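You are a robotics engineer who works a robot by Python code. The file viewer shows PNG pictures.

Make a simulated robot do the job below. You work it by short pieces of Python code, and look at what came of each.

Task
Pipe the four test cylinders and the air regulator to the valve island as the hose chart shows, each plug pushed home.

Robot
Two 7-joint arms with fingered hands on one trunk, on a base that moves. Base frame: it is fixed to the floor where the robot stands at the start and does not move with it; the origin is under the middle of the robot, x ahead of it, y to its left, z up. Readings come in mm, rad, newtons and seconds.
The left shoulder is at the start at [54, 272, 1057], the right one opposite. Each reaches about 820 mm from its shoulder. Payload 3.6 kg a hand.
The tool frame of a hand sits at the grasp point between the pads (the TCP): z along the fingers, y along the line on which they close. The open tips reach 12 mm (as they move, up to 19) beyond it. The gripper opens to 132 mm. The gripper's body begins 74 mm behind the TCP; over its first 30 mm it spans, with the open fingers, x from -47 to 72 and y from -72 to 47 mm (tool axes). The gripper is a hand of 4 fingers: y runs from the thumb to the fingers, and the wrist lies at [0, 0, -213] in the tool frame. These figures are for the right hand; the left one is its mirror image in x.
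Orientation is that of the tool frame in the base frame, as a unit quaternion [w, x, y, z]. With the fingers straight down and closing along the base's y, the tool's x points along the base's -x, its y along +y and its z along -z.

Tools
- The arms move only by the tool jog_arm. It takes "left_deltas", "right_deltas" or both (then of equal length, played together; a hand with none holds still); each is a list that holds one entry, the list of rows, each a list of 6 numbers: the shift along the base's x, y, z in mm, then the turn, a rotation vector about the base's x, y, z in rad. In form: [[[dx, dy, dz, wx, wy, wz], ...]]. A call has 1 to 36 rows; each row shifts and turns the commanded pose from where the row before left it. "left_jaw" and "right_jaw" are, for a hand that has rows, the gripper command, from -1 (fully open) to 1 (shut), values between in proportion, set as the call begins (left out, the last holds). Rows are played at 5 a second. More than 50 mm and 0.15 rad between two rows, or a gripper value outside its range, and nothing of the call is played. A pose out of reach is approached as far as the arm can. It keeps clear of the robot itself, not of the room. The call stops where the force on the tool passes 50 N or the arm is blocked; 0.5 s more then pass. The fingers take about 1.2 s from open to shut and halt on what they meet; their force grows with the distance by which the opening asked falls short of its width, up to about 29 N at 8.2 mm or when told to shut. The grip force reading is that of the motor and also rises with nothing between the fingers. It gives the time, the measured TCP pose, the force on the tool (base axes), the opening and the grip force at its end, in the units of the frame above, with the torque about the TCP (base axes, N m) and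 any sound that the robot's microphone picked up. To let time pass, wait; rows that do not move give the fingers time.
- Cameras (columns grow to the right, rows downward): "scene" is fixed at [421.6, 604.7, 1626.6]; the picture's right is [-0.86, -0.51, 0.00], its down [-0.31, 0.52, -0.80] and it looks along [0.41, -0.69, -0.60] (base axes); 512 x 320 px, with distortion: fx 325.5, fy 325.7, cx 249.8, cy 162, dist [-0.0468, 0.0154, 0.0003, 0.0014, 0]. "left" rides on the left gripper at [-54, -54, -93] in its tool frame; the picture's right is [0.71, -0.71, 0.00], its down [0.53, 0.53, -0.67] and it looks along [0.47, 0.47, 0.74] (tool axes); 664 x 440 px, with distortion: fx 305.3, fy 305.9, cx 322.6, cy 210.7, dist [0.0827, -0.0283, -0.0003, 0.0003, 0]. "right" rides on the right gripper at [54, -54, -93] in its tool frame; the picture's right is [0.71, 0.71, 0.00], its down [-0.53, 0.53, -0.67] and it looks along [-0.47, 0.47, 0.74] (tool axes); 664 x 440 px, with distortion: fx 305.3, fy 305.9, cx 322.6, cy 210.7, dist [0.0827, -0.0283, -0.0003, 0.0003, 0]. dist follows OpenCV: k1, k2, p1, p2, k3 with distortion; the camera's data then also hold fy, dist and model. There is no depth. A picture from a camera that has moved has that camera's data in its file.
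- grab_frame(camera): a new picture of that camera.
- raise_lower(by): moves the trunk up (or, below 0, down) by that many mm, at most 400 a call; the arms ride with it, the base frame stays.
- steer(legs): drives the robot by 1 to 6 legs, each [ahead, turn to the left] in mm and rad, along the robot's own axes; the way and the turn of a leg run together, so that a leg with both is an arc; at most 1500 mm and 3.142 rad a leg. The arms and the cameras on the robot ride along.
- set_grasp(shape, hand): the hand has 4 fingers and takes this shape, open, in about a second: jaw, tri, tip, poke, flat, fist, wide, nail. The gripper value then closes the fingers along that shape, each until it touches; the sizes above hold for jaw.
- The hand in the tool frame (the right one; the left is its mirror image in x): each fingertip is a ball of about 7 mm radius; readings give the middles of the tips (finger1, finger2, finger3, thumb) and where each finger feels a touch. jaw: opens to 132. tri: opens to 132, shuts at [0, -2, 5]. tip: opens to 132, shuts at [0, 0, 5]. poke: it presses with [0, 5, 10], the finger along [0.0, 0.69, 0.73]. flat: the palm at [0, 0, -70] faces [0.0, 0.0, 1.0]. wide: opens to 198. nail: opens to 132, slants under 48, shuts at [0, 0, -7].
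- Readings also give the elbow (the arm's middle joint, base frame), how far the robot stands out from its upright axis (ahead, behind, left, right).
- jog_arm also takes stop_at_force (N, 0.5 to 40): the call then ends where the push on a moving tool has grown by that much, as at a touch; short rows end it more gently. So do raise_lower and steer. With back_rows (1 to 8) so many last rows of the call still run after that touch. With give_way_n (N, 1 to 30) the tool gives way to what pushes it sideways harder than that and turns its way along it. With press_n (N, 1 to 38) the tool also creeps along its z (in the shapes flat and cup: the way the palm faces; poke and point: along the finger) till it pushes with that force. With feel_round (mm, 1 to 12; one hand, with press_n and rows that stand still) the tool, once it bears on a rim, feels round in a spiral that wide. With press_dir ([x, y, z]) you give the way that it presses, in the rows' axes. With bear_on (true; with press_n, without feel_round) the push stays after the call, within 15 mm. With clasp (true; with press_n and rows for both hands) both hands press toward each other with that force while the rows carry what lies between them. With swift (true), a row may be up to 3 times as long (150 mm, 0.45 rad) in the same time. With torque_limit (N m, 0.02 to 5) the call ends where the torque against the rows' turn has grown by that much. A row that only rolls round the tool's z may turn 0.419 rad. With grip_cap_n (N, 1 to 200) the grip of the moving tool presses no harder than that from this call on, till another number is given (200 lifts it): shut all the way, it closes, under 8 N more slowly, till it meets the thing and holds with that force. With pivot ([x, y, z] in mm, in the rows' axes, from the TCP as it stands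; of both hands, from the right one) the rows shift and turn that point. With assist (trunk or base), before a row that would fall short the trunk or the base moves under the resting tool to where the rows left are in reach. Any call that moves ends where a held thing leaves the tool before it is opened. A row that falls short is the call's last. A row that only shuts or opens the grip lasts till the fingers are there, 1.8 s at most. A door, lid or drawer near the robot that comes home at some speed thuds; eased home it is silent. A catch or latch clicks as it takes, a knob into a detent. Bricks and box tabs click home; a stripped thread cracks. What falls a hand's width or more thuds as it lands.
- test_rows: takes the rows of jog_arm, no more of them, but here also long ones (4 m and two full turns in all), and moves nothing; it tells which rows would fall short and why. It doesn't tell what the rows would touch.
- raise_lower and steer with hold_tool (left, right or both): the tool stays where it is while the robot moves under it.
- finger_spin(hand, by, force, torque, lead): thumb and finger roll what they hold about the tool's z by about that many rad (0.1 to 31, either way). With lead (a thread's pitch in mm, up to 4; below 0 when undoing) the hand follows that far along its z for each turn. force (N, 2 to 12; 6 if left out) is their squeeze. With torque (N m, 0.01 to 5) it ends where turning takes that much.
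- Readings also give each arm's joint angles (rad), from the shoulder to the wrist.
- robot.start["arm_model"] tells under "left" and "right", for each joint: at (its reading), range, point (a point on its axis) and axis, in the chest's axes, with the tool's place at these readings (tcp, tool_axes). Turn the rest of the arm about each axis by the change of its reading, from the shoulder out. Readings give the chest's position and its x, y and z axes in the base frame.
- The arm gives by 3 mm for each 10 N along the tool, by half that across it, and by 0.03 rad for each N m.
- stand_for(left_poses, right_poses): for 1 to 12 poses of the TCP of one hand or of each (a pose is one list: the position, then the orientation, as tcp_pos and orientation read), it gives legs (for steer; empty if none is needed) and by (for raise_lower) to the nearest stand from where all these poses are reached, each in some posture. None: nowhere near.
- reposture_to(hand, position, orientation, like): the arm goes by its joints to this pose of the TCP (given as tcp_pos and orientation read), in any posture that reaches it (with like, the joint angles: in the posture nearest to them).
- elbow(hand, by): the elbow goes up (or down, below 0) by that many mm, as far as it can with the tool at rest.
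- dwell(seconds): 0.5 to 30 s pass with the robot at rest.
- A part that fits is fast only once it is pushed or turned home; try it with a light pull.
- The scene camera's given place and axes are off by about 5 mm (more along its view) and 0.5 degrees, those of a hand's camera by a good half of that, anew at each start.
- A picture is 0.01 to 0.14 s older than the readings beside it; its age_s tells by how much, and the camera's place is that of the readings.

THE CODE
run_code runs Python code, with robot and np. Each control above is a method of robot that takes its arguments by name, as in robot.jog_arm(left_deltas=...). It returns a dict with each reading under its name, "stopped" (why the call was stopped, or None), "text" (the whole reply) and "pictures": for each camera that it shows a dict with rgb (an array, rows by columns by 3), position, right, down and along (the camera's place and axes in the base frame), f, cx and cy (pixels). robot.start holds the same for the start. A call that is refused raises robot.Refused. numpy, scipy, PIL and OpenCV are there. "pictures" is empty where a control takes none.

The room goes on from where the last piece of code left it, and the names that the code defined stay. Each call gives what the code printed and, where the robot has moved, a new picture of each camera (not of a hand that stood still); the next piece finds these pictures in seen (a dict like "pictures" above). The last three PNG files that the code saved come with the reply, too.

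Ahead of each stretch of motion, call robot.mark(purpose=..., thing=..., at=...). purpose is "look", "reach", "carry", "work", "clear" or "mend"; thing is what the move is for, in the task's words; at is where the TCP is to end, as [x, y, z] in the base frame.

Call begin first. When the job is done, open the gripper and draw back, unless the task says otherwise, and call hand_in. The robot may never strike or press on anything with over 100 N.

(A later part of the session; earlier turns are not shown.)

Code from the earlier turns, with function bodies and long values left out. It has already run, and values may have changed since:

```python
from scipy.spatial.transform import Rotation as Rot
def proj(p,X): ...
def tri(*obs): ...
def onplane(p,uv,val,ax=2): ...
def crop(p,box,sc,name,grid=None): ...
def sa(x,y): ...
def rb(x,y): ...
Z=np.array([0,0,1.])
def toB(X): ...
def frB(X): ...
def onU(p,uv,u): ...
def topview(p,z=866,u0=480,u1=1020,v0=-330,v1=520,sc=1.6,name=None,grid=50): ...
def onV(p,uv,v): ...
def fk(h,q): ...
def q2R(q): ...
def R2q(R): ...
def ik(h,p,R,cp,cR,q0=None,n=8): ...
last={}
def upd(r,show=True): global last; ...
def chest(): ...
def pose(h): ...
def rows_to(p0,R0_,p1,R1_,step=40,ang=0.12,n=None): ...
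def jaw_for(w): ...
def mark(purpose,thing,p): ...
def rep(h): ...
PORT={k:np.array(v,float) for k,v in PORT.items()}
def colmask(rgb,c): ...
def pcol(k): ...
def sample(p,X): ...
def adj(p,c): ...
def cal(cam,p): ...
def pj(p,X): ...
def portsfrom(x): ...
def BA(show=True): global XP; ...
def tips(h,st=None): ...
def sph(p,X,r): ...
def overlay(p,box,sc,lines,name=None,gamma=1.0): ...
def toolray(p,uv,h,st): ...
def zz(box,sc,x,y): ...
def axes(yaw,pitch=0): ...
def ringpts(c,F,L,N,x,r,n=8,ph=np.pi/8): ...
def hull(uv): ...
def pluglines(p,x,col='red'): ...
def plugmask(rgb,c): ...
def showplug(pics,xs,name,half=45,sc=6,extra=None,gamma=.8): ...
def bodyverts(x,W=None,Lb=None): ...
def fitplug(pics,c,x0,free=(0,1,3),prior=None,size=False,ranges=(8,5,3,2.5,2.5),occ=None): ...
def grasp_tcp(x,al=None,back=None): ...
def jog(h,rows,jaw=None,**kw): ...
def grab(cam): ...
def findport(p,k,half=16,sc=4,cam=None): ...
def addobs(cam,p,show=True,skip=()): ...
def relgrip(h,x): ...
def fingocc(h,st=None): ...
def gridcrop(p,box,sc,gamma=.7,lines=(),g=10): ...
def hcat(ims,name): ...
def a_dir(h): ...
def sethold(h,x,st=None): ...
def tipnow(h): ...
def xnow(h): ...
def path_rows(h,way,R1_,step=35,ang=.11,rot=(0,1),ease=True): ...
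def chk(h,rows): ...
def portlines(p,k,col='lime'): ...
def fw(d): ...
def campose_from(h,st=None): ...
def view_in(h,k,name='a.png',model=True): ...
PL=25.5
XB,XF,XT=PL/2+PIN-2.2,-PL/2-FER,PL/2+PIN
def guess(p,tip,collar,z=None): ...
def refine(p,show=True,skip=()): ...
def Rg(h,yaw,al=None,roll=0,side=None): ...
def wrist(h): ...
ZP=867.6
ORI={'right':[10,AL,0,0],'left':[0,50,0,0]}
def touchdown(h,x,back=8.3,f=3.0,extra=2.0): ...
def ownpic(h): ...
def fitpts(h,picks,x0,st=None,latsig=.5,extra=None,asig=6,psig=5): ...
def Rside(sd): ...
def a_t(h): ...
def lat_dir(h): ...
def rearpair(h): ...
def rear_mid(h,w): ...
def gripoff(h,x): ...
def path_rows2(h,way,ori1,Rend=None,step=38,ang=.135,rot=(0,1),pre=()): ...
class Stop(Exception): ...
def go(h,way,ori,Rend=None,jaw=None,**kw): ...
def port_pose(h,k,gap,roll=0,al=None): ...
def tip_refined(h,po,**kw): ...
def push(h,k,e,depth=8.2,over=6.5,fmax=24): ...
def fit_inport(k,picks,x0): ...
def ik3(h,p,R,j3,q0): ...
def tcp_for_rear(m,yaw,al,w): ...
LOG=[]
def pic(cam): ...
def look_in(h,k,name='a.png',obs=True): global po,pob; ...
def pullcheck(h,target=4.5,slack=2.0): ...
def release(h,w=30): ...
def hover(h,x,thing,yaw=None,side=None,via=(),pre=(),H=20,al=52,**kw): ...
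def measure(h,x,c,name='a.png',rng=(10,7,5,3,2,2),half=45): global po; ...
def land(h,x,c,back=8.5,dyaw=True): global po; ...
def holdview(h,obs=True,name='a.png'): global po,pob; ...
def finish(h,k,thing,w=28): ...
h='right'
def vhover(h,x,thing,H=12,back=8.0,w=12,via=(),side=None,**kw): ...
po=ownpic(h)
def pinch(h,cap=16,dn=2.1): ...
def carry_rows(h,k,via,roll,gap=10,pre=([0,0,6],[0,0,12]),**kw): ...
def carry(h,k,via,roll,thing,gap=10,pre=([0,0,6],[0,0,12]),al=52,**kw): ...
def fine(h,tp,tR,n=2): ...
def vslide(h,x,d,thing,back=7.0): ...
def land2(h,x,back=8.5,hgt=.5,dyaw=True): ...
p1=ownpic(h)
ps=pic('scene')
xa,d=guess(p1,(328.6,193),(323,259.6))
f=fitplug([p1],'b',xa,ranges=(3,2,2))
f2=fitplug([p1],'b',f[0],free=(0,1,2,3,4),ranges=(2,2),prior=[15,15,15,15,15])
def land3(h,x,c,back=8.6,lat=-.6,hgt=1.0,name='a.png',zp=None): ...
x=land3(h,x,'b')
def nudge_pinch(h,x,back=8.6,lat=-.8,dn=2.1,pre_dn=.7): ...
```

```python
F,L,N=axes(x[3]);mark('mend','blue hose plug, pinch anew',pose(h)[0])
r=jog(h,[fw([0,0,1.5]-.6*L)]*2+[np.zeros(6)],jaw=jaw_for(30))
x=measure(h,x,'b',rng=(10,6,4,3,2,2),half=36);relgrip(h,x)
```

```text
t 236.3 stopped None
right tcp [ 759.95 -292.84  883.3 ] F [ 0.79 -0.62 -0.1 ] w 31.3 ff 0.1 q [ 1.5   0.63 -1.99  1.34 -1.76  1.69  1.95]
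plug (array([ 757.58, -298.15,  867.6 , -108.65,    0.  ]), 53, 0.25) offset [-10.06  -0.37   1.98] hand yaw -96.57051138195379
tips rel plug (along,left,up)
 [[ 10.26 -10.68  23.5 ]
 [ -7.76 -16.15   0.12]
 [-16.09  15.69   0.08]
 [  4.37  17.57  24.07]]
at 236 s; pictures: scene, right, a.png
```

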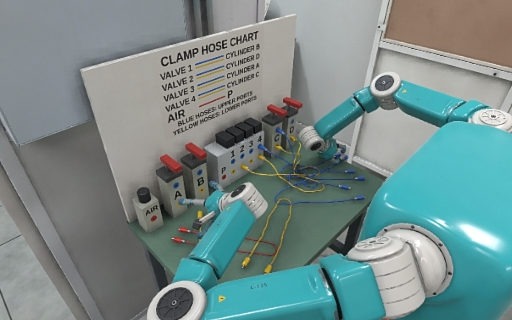

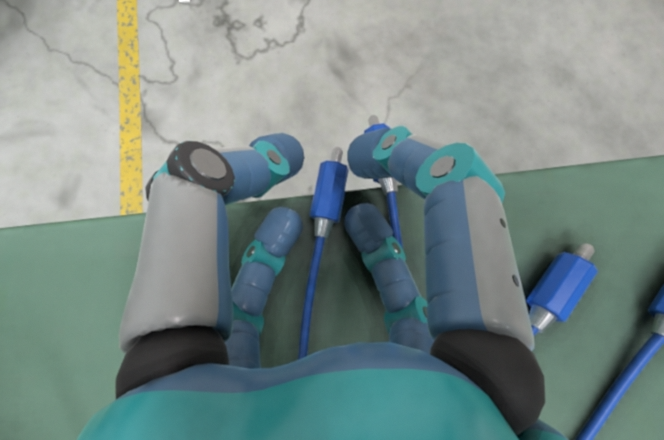

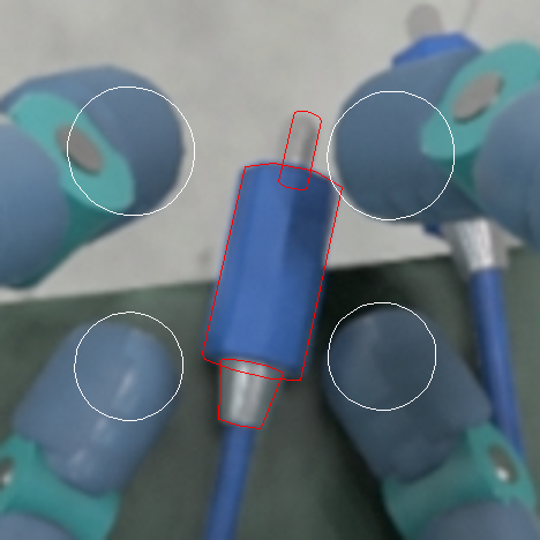

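```python
x=land3(h,x,'b',back=8.3,lat=-.8,hgt=.3);relgrip(h,x)
```

```text
t 237.4 stopped None
right tcp [ 757.59 -294.09  884.8 ] F [-0.63  0.04 -0.1 ] w 29.5 ff 0.1 q [ 1.46  0.58 -1.95  1.15 -1.65  1.76  1.96]
plug (array([ 757.58, -298.82,  867.6 , -104.01,    0.  ]), 57, 0.39) offset [-8.97 -0.83  3.49] hand yaw -108.74044953600747
height 2.0080016784640975
tips rel plug (along,left,up)
 [[  7.72 -18.32  25.58]
 [-11.63 -15.51   2.59]
 [ -8.86  14.41   2.53]
 [  9.81  13.8   26.36]]
at 237 s; pictures: scene, right, a.png
```

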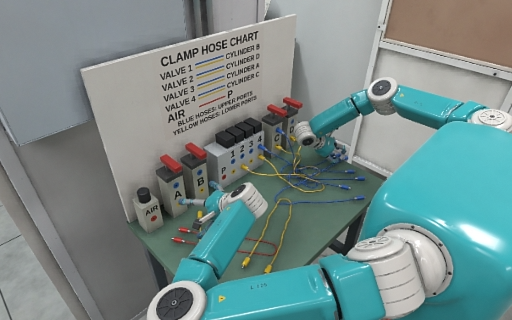

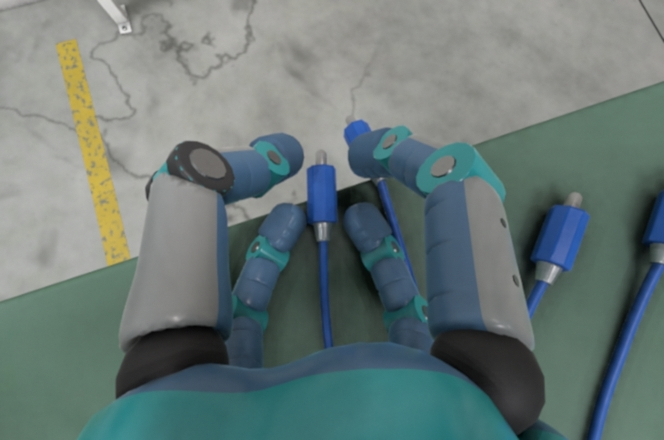

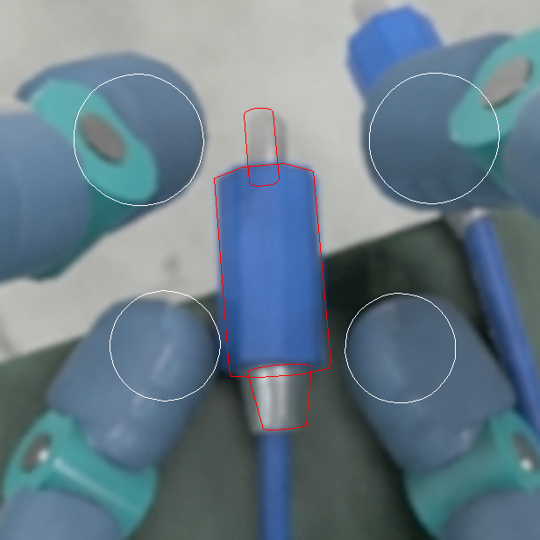

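```python
r=jog(h,[fw([0,0,-1.5])]*2+[fw([0,0,-.7]),np.zeros(6),np.zeros(6)],jaw=jaw_for(14));print(last[h+'_fingertips']);holdview(h,obs=False)
```

```text
t 238.7 stopped None
right tcp [ 756.9  -293.03  881.2 ] F [-0.31  1.16 -0.4 ] w 17.5 ff 12.2 q [ 1.46  0.58 -1.95  1.14 -1.66  1.76  1.97]
   right_touch: [-, [-3.1, 12.9, 5.5], [-13.6, 3.7, 6.7], -]
[[6.2, 0.5, 0.2], [-0.1, 14.7, 3.5], [-15.0, -0.2, 4.4], [-0.4, -7.2, 0.5]]
at 239 s; pictures: scene, right, a.png
```

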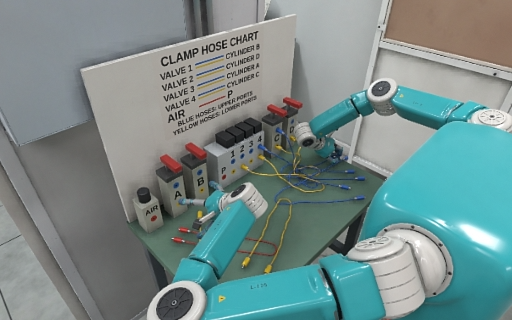

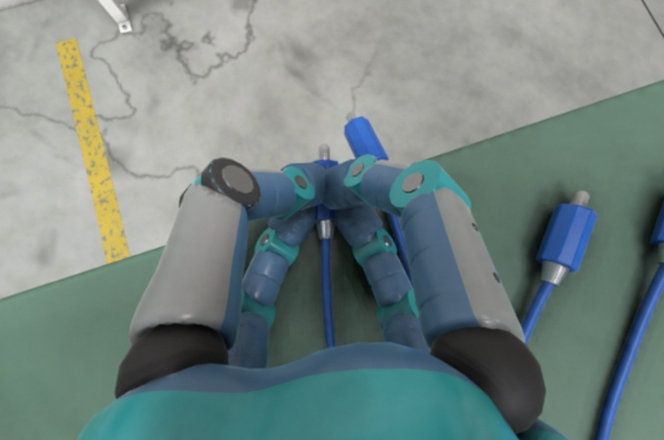

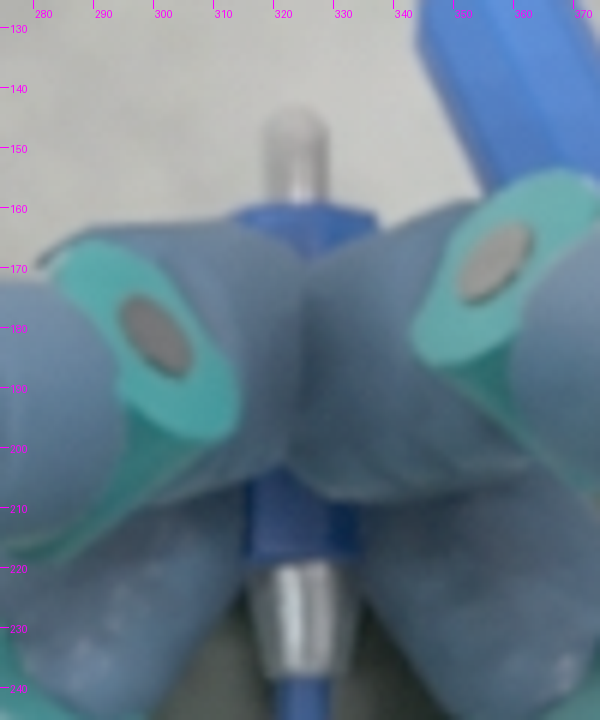

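```python
r=jog(h,[fw([0,0,-.4])]*2+[np.zeros(6)]*3,jaw=1,grip_cap_n=16);print(last[h+'_fingertips']);holdview(h,obs=False)
```

```text
t 244.7 stopped None
right tcp [ 757.37 -293.63  880.3 ] F [ 0.49 -0.28  0.7 ] w 17.8 ff 16.2 q [ 1.46  0.58 -1.95  1.14 -1.66  1.76  1.96]
   right_touch: [-, [-3.0, 12.4, 5.7], [-13.3, 4.0, 5.3], -]
[[5.2, 0.0, -0.7], [-0.1, 14.7, 3.5], [-13.8, -0.8, 4.2], [0.4, -6.2, 1.1]]
at 245 s; pictures: scene, a.png
```

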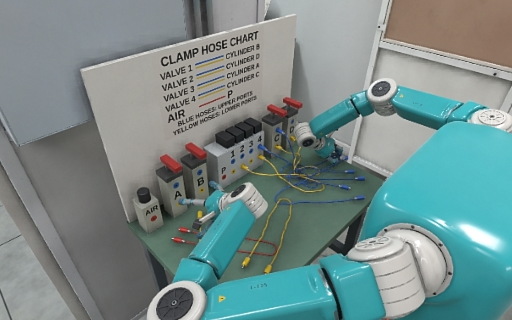

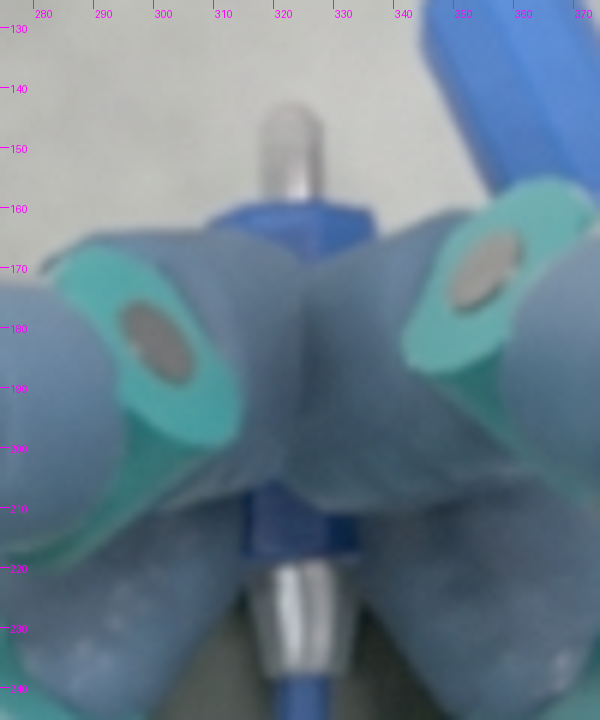

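```python
xh,res=fitpts(h,[(po,XT,(323.1,142.5),.7),(po,XF,(325,237.8),.7),(po,-PL/2,(324.6,220),1.5)],[757.6,-298.8,ZP,-108,0],asig=3,psig=2);print(xh,res)
sethold(h,xh)
gridcrop(po,(285,130,365,250),7,gamma=.8,lines=pluglines(po,xh)).save('a.png')
via=[[765,-285,930],[800,-240,985]]
for roll in(0,22):carry_rows(h,'Db',via,roll,rot=(0,.85))
```

```text
[ 756.37 -298.42  869.64 -107.48    2.34] [ 0.14  0.52  0.25 -0.53  0.14  0.11  0.9   0.17  0.78 -0.62  0.19  1.02]
held tip [ 5.56 -7.19 27.34] axis [ 0.44 -0.47  0.76]
0 20 every row is in reach
right fingertips at the last pose, as now bent (base frame): [[812.0, -444.0, 1000.0], [805.0, -450.0, 986.0], [811.0, -430.0, 986.0], [816.0, -438.0, 999.0]]
22 21 every row is in reach
right fingertips at the last pose, as now bent (base frame): [[811.0, -449.0, 997.0], [805.0, -449.0, 982.0], [811.0, -431.0, 990.0], [815.0, -443.0, 999.0]]
at 247 s; pictures: scene, a.png
```

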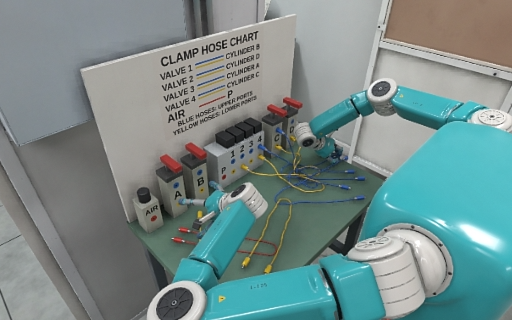

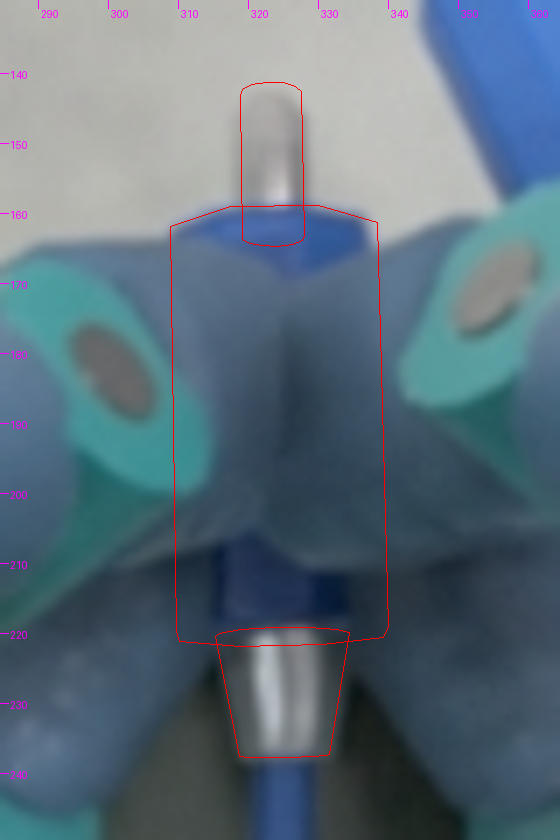

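```python
carry(h,'Db',via,22,'blue hose plug to cylinder D upper port',rot=(0,.85))
look_in(h,'Db');print(PORT['Db']-tip_refined(h,po))
```

```text
21 rows
t 251.8 stopped None
right tcp [ 898.69 -220.01  996.3 ] F [ 0.58  0.15 -1.3 ] w 17.6 ff 15.7 q [ 1.6   1.19 -1.92  1.74 -2.59  0.41  1.18]
   right_touch: [-, [-3.1, 12.0, 7.6], [-12.8, 3.0, 7.3], -]
err [1.29 0.87 0.63] [-0.04 -0.02 -0.23]
model tip-port [-8.69  0.76  0.64] angles [-0.23  0.02] [[5.2, 0.0, -0.7], [0.0, 14.1, 3.5], [-13.8, -0.8, 4.2], [0.4, -6.2, 1.1]]
refined by ['Ay', 'Ab', 'By', 'Bb', 'P', '1y', '1b', '2b', '3b'] [-0.07  0.08 -0.02] [ 0.18  0.1  -0.18]
refined by ['Db'] [0.09 0.05 0.01] [ 0.35 -0.77 -0.15]
[ 7.75 -0.18 -0.76]
at 252 s; pictures: scene, right, a.png
```

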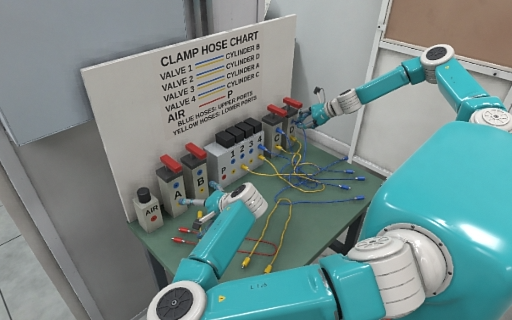

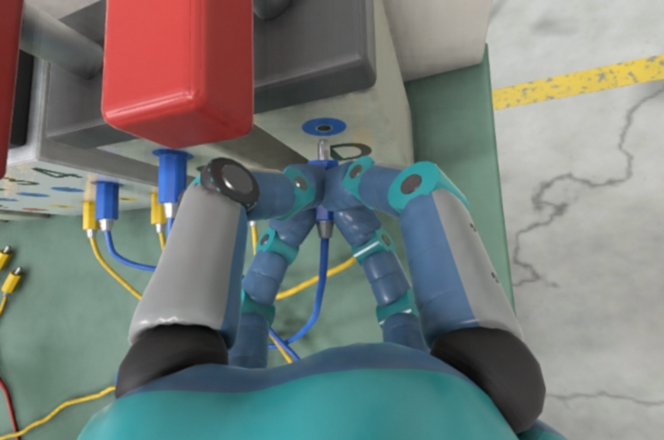

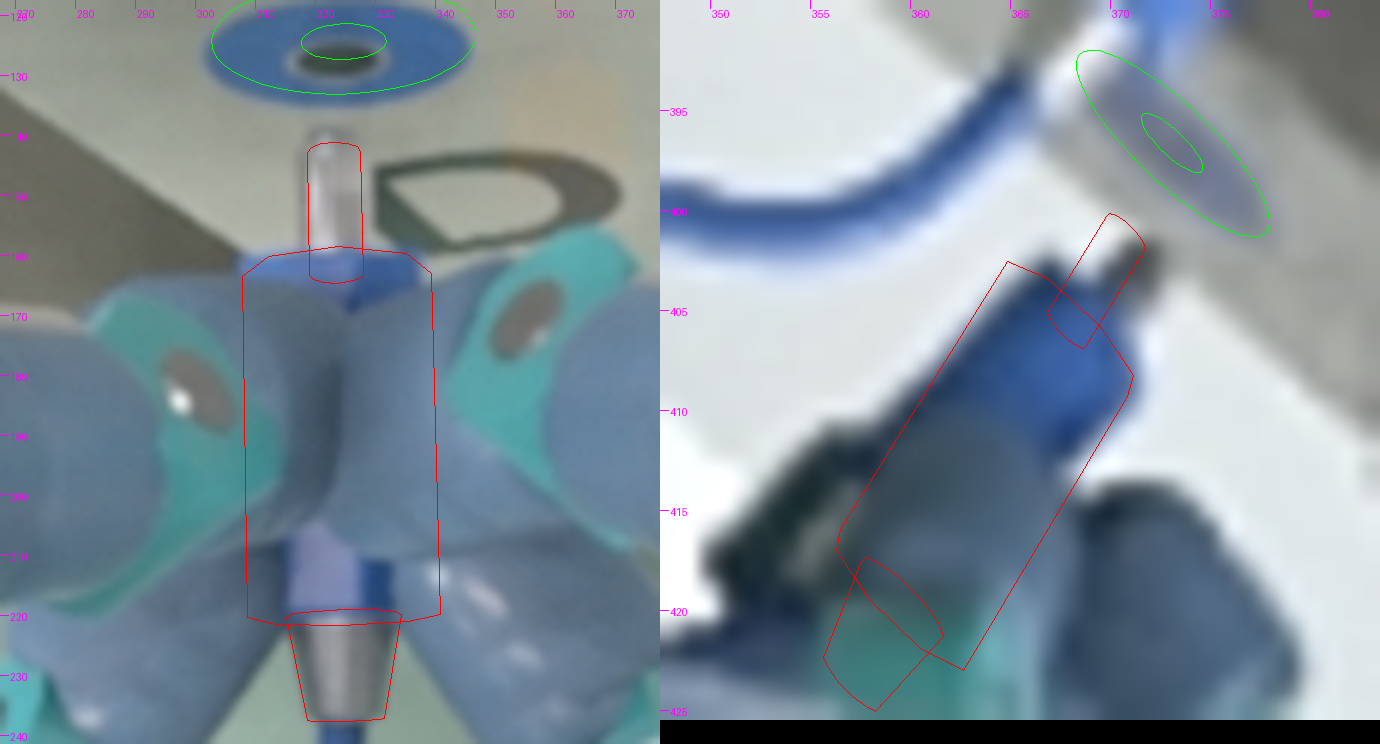

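```python
x0=xnow(h);por=refine(po)
xh,res=fitpts(h,[(po,XT,(322.3,139.5),.5),(po,XF,(324.5,237.8),.5),(po,-PL/2,(324.3,220),1.5),(pob,XT,(372.0,402.0),.6),(pob,PL/2,(369,405.8),.6)],x0,asig=10,psig=1.2);print(x0,xh,res)
hcat([gridcrop(po,(285,118,365,250),6,gamma=.8,lines=pluglines(po,xh)),gridcrop(pob,(352,392,382,425),24,g=5,gamma=1,lines=pluglines(pob,xh)+portlines(pob,'Db'))],'a.png')
```

```text
refined by ['Db'] [0.09 0.05 0.01] [ 0.35 -0.77 -0.15]
[ 903.14 -215.49  986.44   -0.23    0.02] [ 903.36 -215.46  987.11   -2.21    5.51] [ 0.19  1.6   0.33 -1.88 -0.03 -0.2   0.23  0.67 -0.36  1.62  1.16 -0.2   0.55  0.18  0.02  0.56]
at 252 s; pictures: a.png
```

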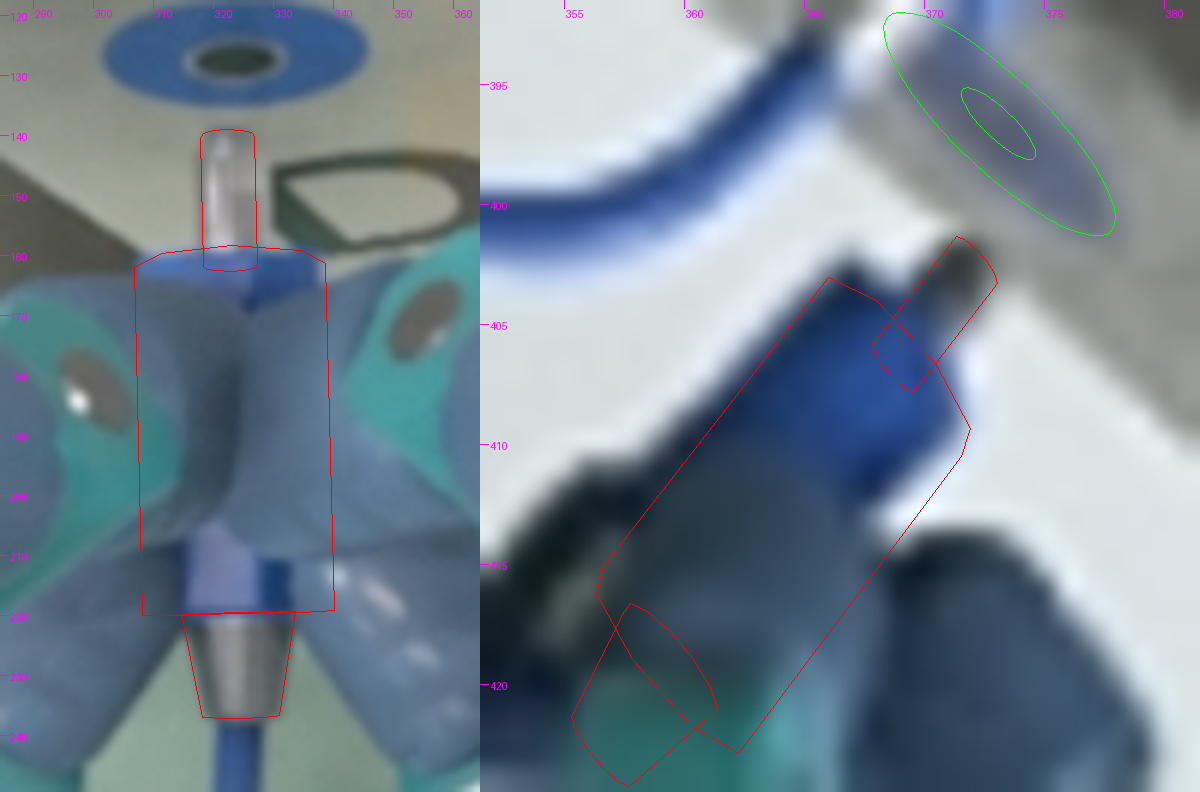

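```python
sethold(h,xh)
tp,tR=port_pose(h,'Db',4.5,roll=22)
bias=tip_refined(h,po)-tipnow(h)[0];print('bias',bias)
fine(h,tp-bias,tR)
look_in(h,'Db');e=PORT['Db']-tip_refined(h,po);print(e)
```

```text
held tip [ 6.89 -9.03 25.55] axis [ 0.49 -0.53  0.69]
refined by ['Db'] [0.09 0.05 0.01] [ 0.35 -0.77 -0.15]
bias [ 0.94 -0.58  0.13]
t 254.8 stopped None
right tcp [ 900.91 -220.56  994.5 ] F [-1.08 -0.6   0.3 ] w 17.6 ff 16.0 q [ 1.78  1.11 -2.16  1.66 -2.29  0.24  1.02]
   right_touch: [-, [-2.8, 12.2, 6.5], [-12.1, 2.5, 6.8], -]
model tip-port [-7.38  0.71 -0.91] angles [ 0.32 -0.11] [[5.2, 0.0, -0.7], [0.0, 14.1, 3.5], [-13.8, -0.8, 4.2], [0.4, -6.2, 1.1]]
refined by ['Ay', 'Ab', 'By', 'Bb', 'P', '1y', '1b', '2b', '3b'] [-0.07  0.08 -0.01] [ 0.21  0.15 -0.23]
no ports seen
[ 7.38 -0.71  0.91]
at 255 s; pictures: scene, right, a.png
```

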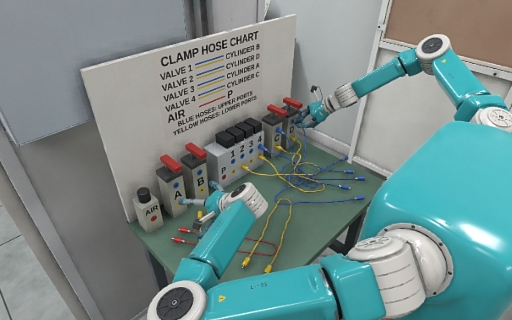

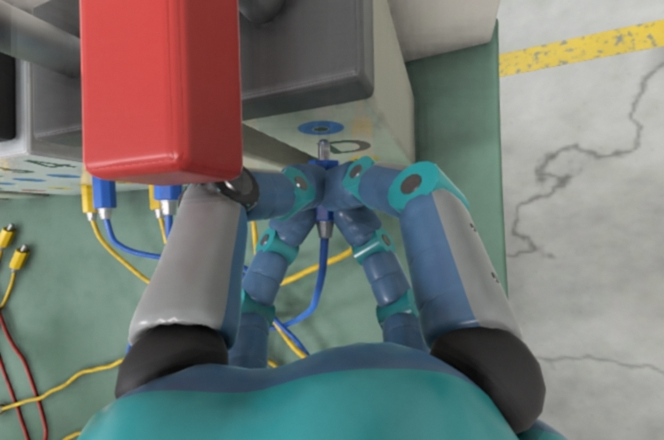

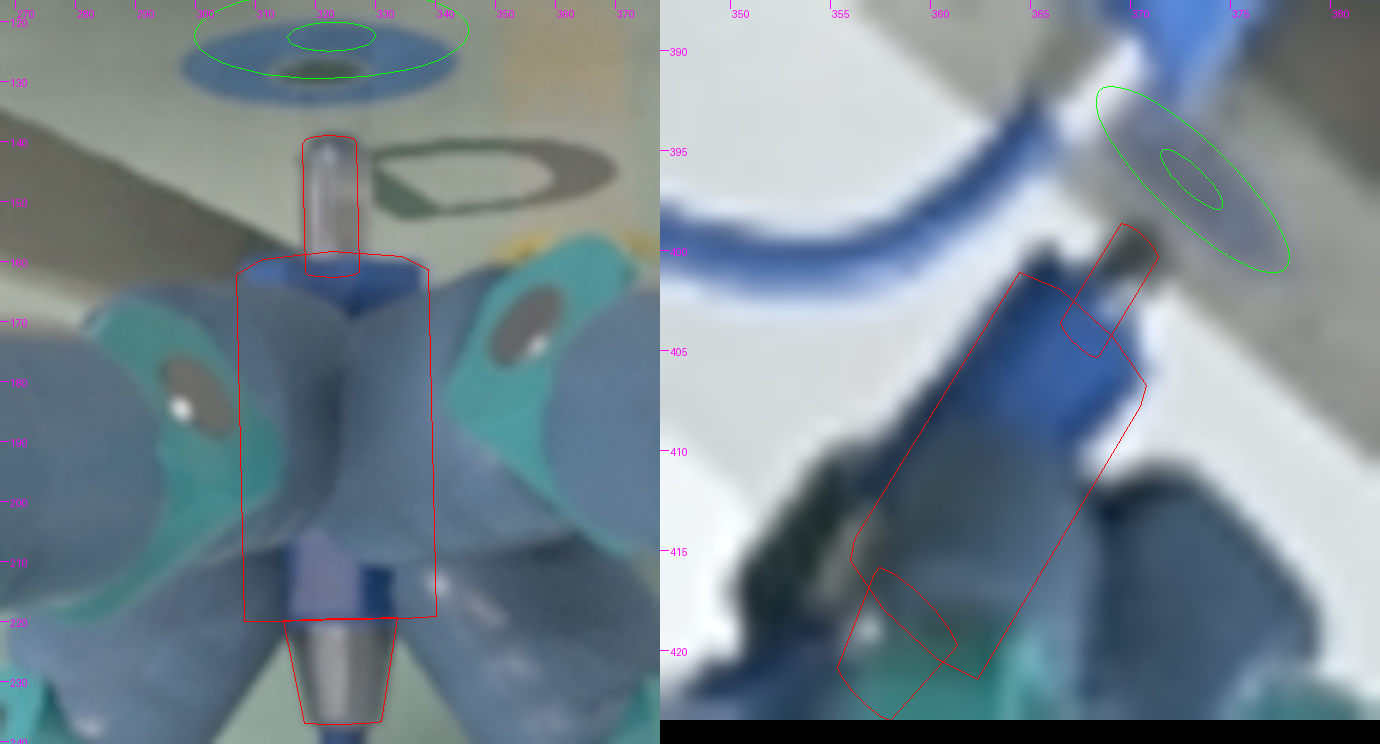

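```python
push(h,'Db',np.array([5.1,0.,.8]),over=8.5,fmax=22);look_in(h,'Db')
```

```text
t 256.9 stopped stopped in row 7 (right hand): the force on the tool changed by as much as was asked; the commanded pose now lies on the row's line, as far along as the tool got
right tcp [ 908.42 -223.12  991.5 ] F [-3.89  0.62 -0.9 ] w 17.5 ff 16.4 q [ 1.73  1.11 -2.11  1.62 -2.31  0.23  1.01]
   right_touch: [-, [-4.1, 11.8, 7.3], [-12.8, 3.3, 6.7], [4.1, -45.1, -45.3]]
tip-port [ 0.31 -1.7  -3.32] torque [-0.05, -0.25, 0.02] [[5.2, 0.0, -0.7], [0.0, 14.1, 3.5], [-15.6, 0.3, 3.7], [0.4, -6.2, 1.1]]
model tip-port [ 0.31 -1.7  -3.32] angles [0.73 1.25] [[5.2, 0.0, -0.7], [0.0, 14.1, 3.5], [-15.6, 0.3, 3.7], [0.4, -6.2, 1.1]]
refined by ['Ay', 'Ab', 'By', 'Bb', 'P', '1y', '1b', '2b', '3b'] [-0.07  0.09 -0.02] [ 0.18  0.08 -0.26]
at 257 s; pictures: scene, right, a.png
```

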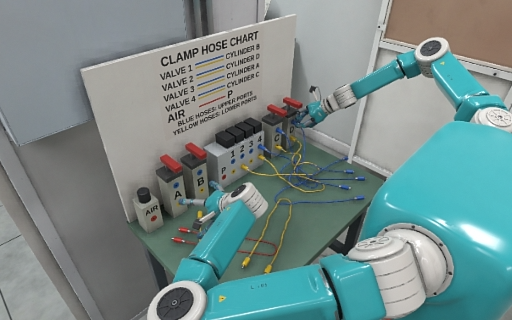

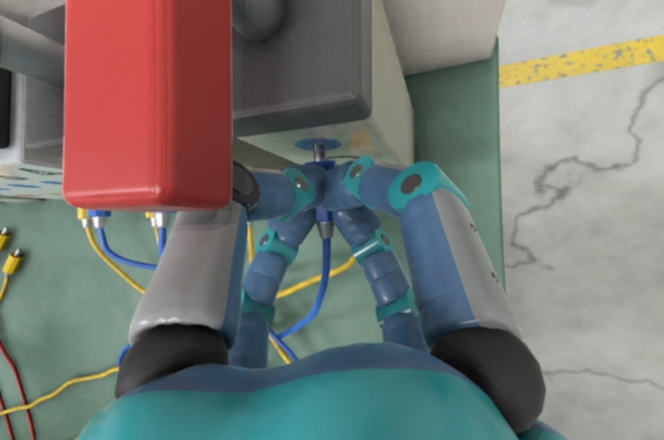

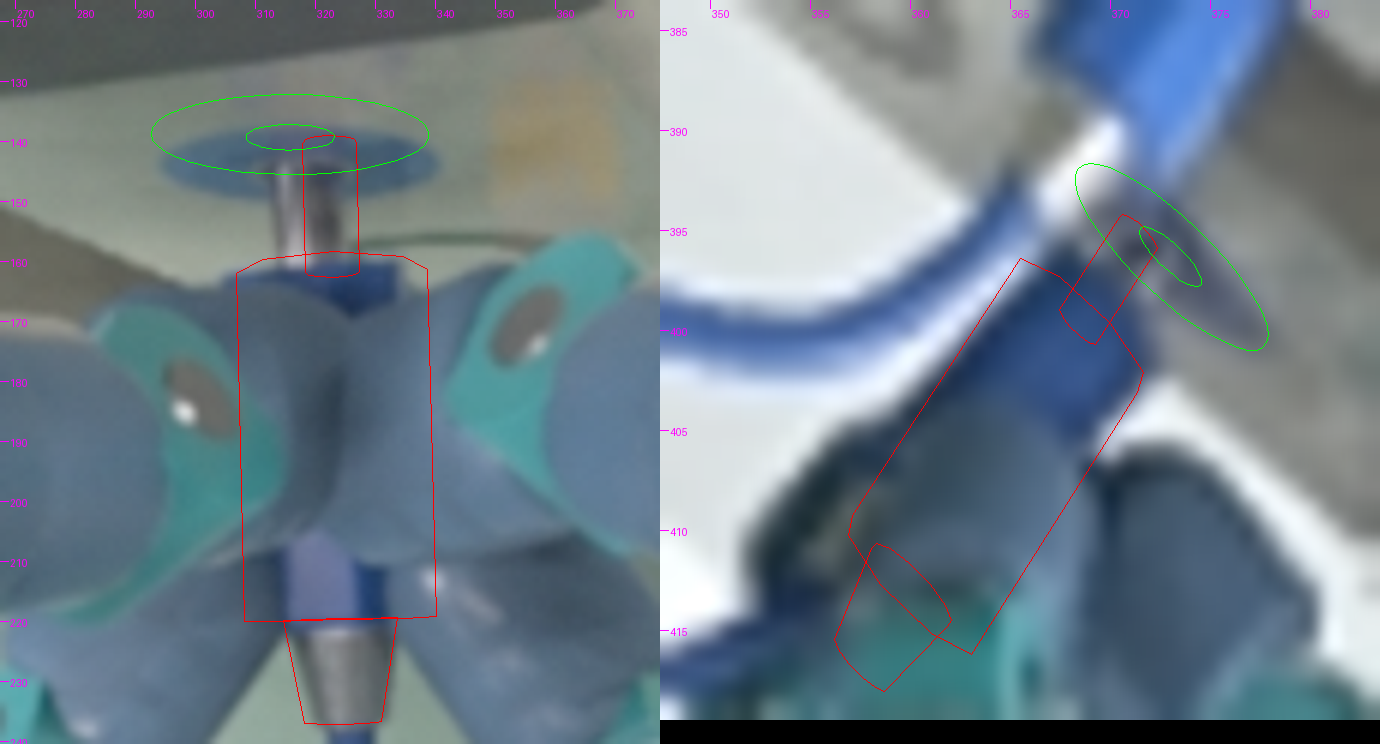

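```python
p,R=pose(h);c=p+R@np.array([4.1,-45.1,-45.3]);print('contact',c,'hand z',R[:,2],np.degrees(np.arccos(-R[2,2])))
print(toB(po['position']))
# clamp arm corners from own pictures
ps=pic('scene');ps0=[l for l in LOG if l[0]=='scene'][0][1]
hcat([gridcrop(ps0,(265,85,325,125),12),gridcrop(ps,(265,85,325,125),12)],'a.png')
def camH(k,roll,al,gap=-9):
    tp,tR=port_pose(h,k,gap,roll=roll,al=al)
    return [np.round(tp+tR@np.array(v)-PORT[k],1) for v in([4.1,-45.1,-45.3],[45.1,-4.1,-45.3],[54,-54,-93])]
for roll in(22,10,0,-5):print(roll,camH('Db',roll,52))
```

```text
contact [ 901.52 -217.45 1054.93] hand z [ 0.7   0.26 -0.66] 48.60861256510657
[ 896.26 -268.   1106.36]
22 [array([-22.3,   1.1,  73.1]), array([-23.8, -52.6,  51.5]), array([-26. , -49.2, 121. ])]
10 [array([-22.3,  16.3,  71.3]), array([-23.8, -40.8,  61.3]), array([-26. , -23. , 128.6])]
0 [array([-22.3,  28.5,  67.4]), array([-23.8, -29.5,  67.5]), array([-26. ,  -0.3, 130.6])]
-5 [array([-22.3,  34.2,  64.6]), array([-23.8, -23.5,  69.8]), array([-26. ,  11.1, 130.2])]
at 259 s; pictures: a.png
```

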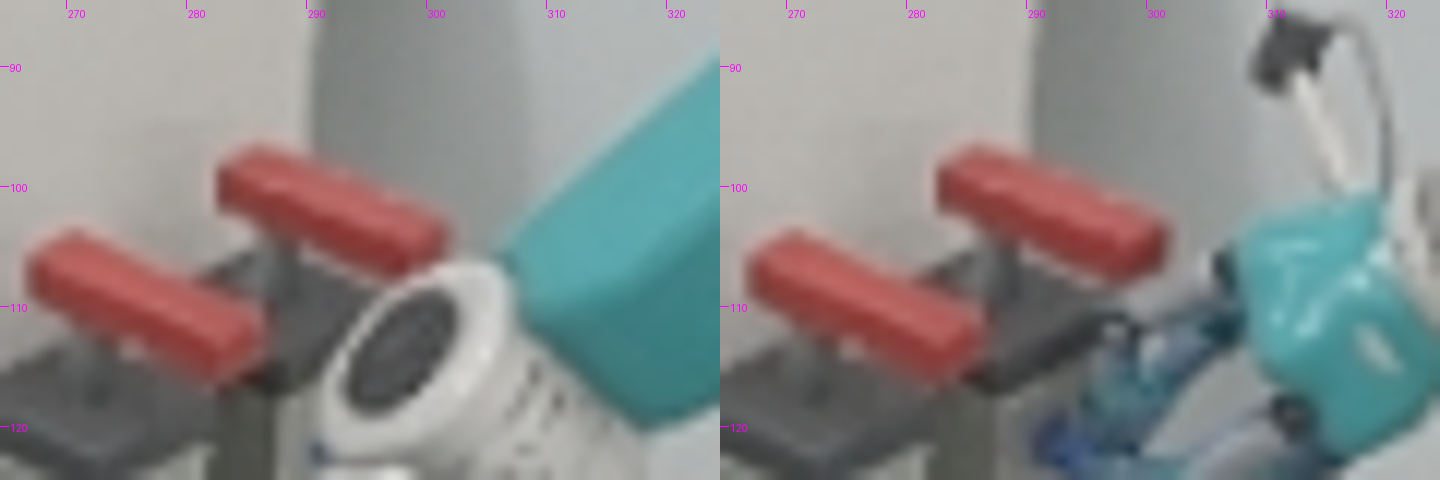

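```python
po_hit=po
tp,tR=port_pose(h,'Db',6.5,roll=0);mark('mend','blue hose plug at cylinder D upper port',tp)
p,R=pose(h);w=Rot.from_matrix(tR@R.T).as_rotvec();print(np.degrees(w),tp-p)
d=tp-p;rows=[fw([-4,0,0])]+[np.r_[frB((d-[-4,0,0])/4),frB(w/4)]]*4+[np.zeros(6)]*2
jog(h,rows);ORI[h]=[0,52,0,-90]
look_in(h,'Db')
```

```text
[-22.12   1.09  -0.96] [-6.67  5.99  4.97]
t 260.5 stopped None
right tcp [ 902.22 -216.18  996.1 ] F [-0.84  0.81  0.  ] w 17.5 ff 16.0 q [ 1.84  0.99 -2.14  1.68 -2.21  0.63  0.82]
   right_touch: [-, [-4.6, 11.6, 7.6], [-12.6, 2.5, 7.8], -]
model tip-port [-6.1   0.75 -0.57] angles [-0.35 -0.43] [[5.2, 0.0, -0.7], [0.0, 14.1, 3.5], [-13.5, 0.0, 4.1], [0.4, -6.2, 1.1]]
refined by ['Ay', 'Ab', 'By', 'Bb', 'P', '1y', '1b', '2b', '3b'] [-0.07  0.09 -0.01] [ 0.2   0.12 -0.25]
at 261 s; pictures: scene, right, a.png
```

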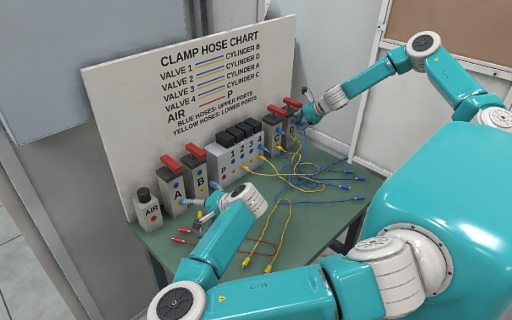

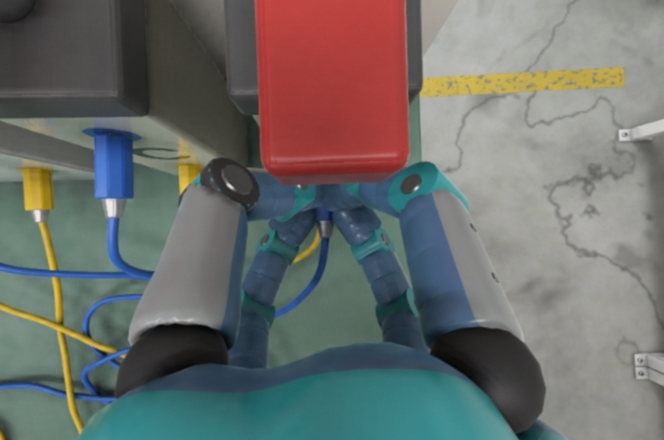

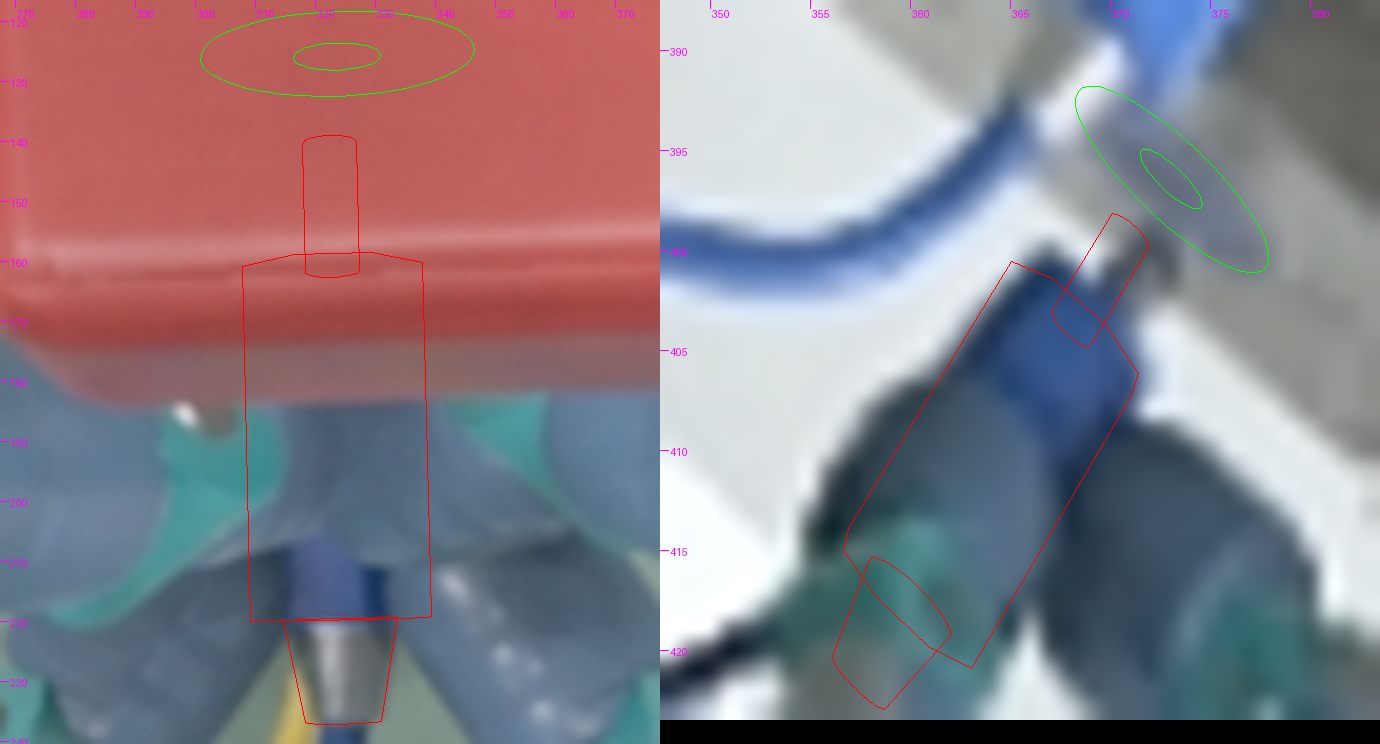

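```python
po=ownpic(h);pob=refine(pic('left'));x0=xnow(h)
print('cam',toB(po['position'])-PORT['Db'])
for px,z in [((259,100),1074),((408,100),1074),((262,165),1074),((407,160),1074),((227,90),1030),((422,85),1030)]:
    print(px,toB(onplane(po,px,z))-PORT['Db']*[1,1,0])
print('Cb plug',pj(po,frB(PORT['Cb']-[13,0,0])),pj(po,frB(PORT['Cb']-[25.5,0,0])),'4y',pj(po,frB(PORT['4y']-[13,0,0])))
def seatedlines(p,k):return pluglines(p,np.r_[PORT[k]-[PL/2+.3,0,0],0,0])
im=overlay(po,(0,100,220,260),5,seatedlines(po,'Cb')+seatedlines(po,'Cy')+seatedlines(po,'4y')+seatedlines(po,'4b')+portlines(po,'Cb'),gamma=.7);im.save('b.png')
old=[l[1] for l in LOG if l[0]=='left'][-4:]
hcat([gridcrop(refine(cal('left',q),show=False),(358,392,380,418),18,g=5,gamma=1) for q in old],'a.png')
```

```text
refined by ['Ay', 'Ab', 'By', 'Bb', 'P', '1y', '1b', '2b', '3b'] [-0.06  0.08 -0.02] [ 0.17  0.09 -0.23]
cam [-41.14   2.67 133.83]
(259, 100) [ -23.04   11.29 1074.  ]
(408, 100) [ -23.67  -10.91 1074.  ]
(262, 165) [ -32.7    11.14 1074.  ]
(407, 160) [ -32.59  -10.52 1074.  ]
(227, 90) [  -2.58   28.73 1030.  ]
(422, 85) [  -2.67  -28.16 1030.  ]
Cb plug [112.87 160.14] [113.42 189.57] 4y [ 36.27 185.71]
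at 263 s; pictures: b.png, a.png
```

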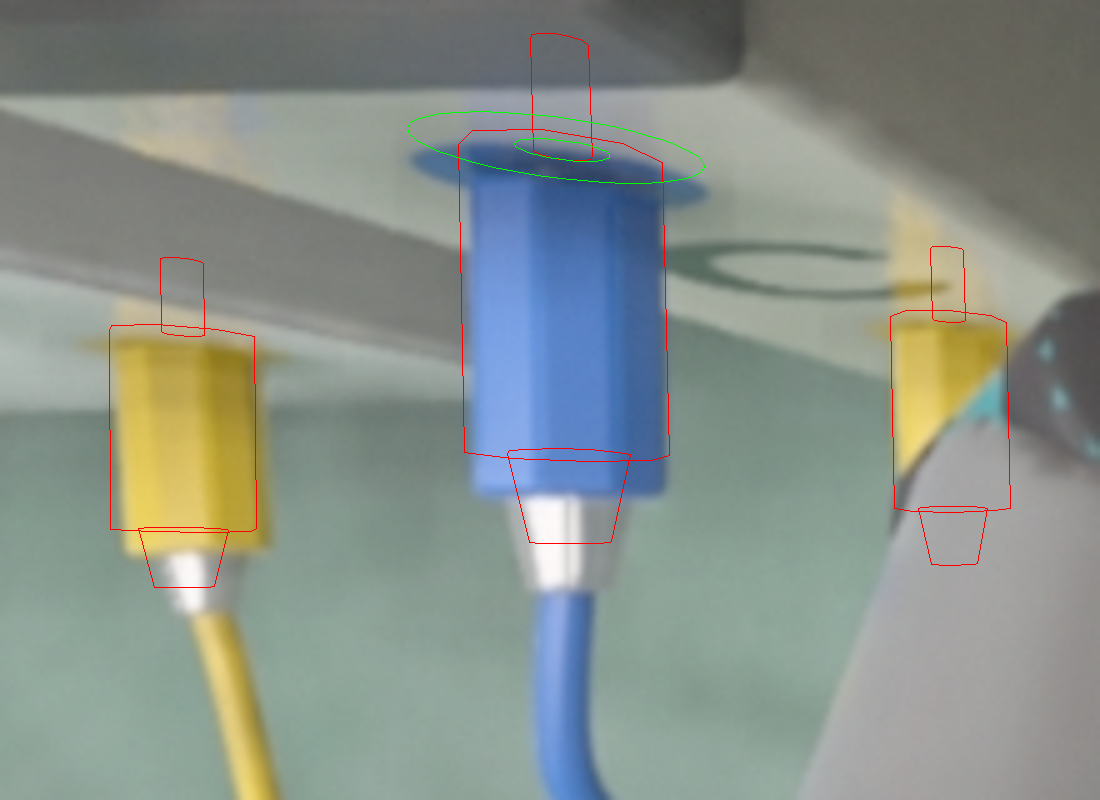

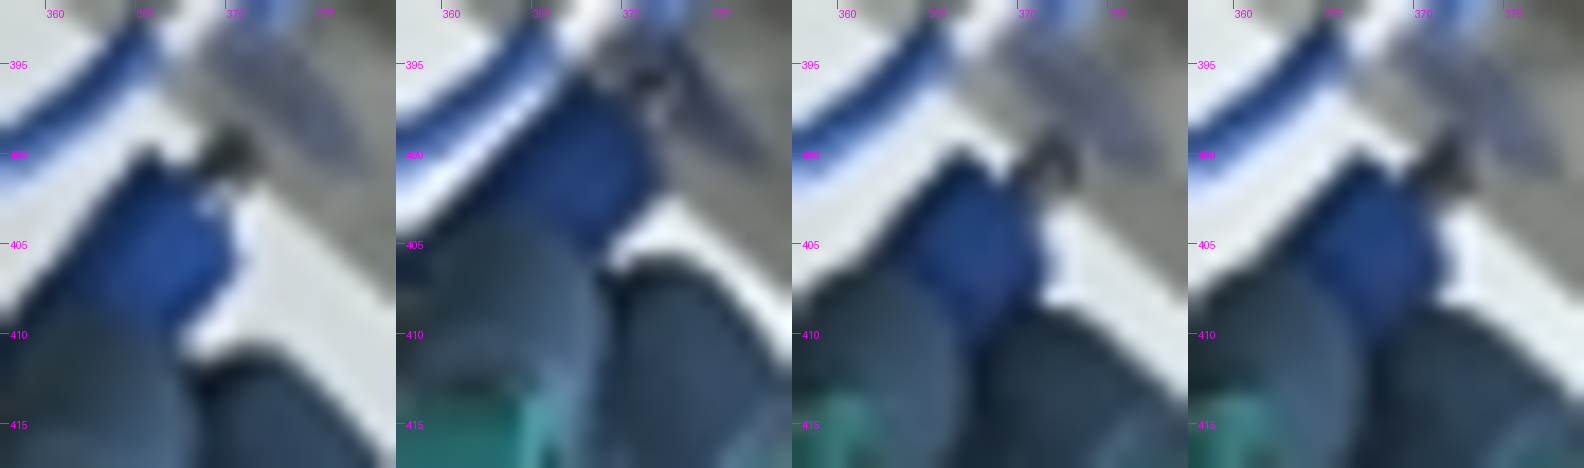

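```python
def push2(h,k,e,dz2=0.,dv2=0.,depth=8.2,over=8.5,fmax=22):
    mark('work','plug into port '+k,pose(h)[0]+[e[0]+depth,e[1],e[2]+dz2])
    a=max(e[0]-4,.5);rest=e[0]-a+depth+over;n=int(np.ceil(rest/2.6));st=rest/n
    s_=a+st*np.arange(n+1)-e[0];w=np.diff(np.clip((s_-2.5)/6,0,1))
    r=jog(h,[fw([a,e[1],e[2]])]+[fw([st,dv2*wi,dz2*wi]) for wi in w],stop_at_force=fmax)
    print('tip-port',tipnow(h)[0]-PORT[k],'torque',last[h+'_torque'],last[h+'_fingertips']);return r
push2(h,'Db',np.array([4.9,-.8,-2.0]),dz2=1.8,fmax=20);look_in(h,'Db')
```

```text
t 264.8 stopped None
right tcp [ 917.55 -215.83  993.8 ] F [-15.96   1.65  -0.6 ] w 17.8 ff 15.7 q [ 1.83  0.95 -2.15  1.59 -2.12  0.59  0.73]
   right_touch: [-, [-3.9, 11.8, 7.8], [-13.1, 3.6, 8.5], -]
tip-port [ 9.08  1.1  -3.21] torque [0.07, 0.19, 0.01] [[5.2, 0.0, -0.7], [0.0, 14.1, 3.5], [-14.1, -0.3, 3.3], [0.4, -6.2, 1.1]]
model tip-port [ 9.08  1.1  -3.21] angles [-0.4  -1.19] [[5.2, 0.0, -0.7], [0.0, 14.1, 3.5], [-14.1, -0.3, 3.3], [0.4, -6.2, 1.1]]
refined by ['Ay', 'Ab', 'By', 'Bb', 'P', '1y', '1b', '2b', '3b'] [-0.04  0.03 -0.1 ] [-0.28 -0.03 -0.16]
at 265 s; pictures: scene, right, a.png
```

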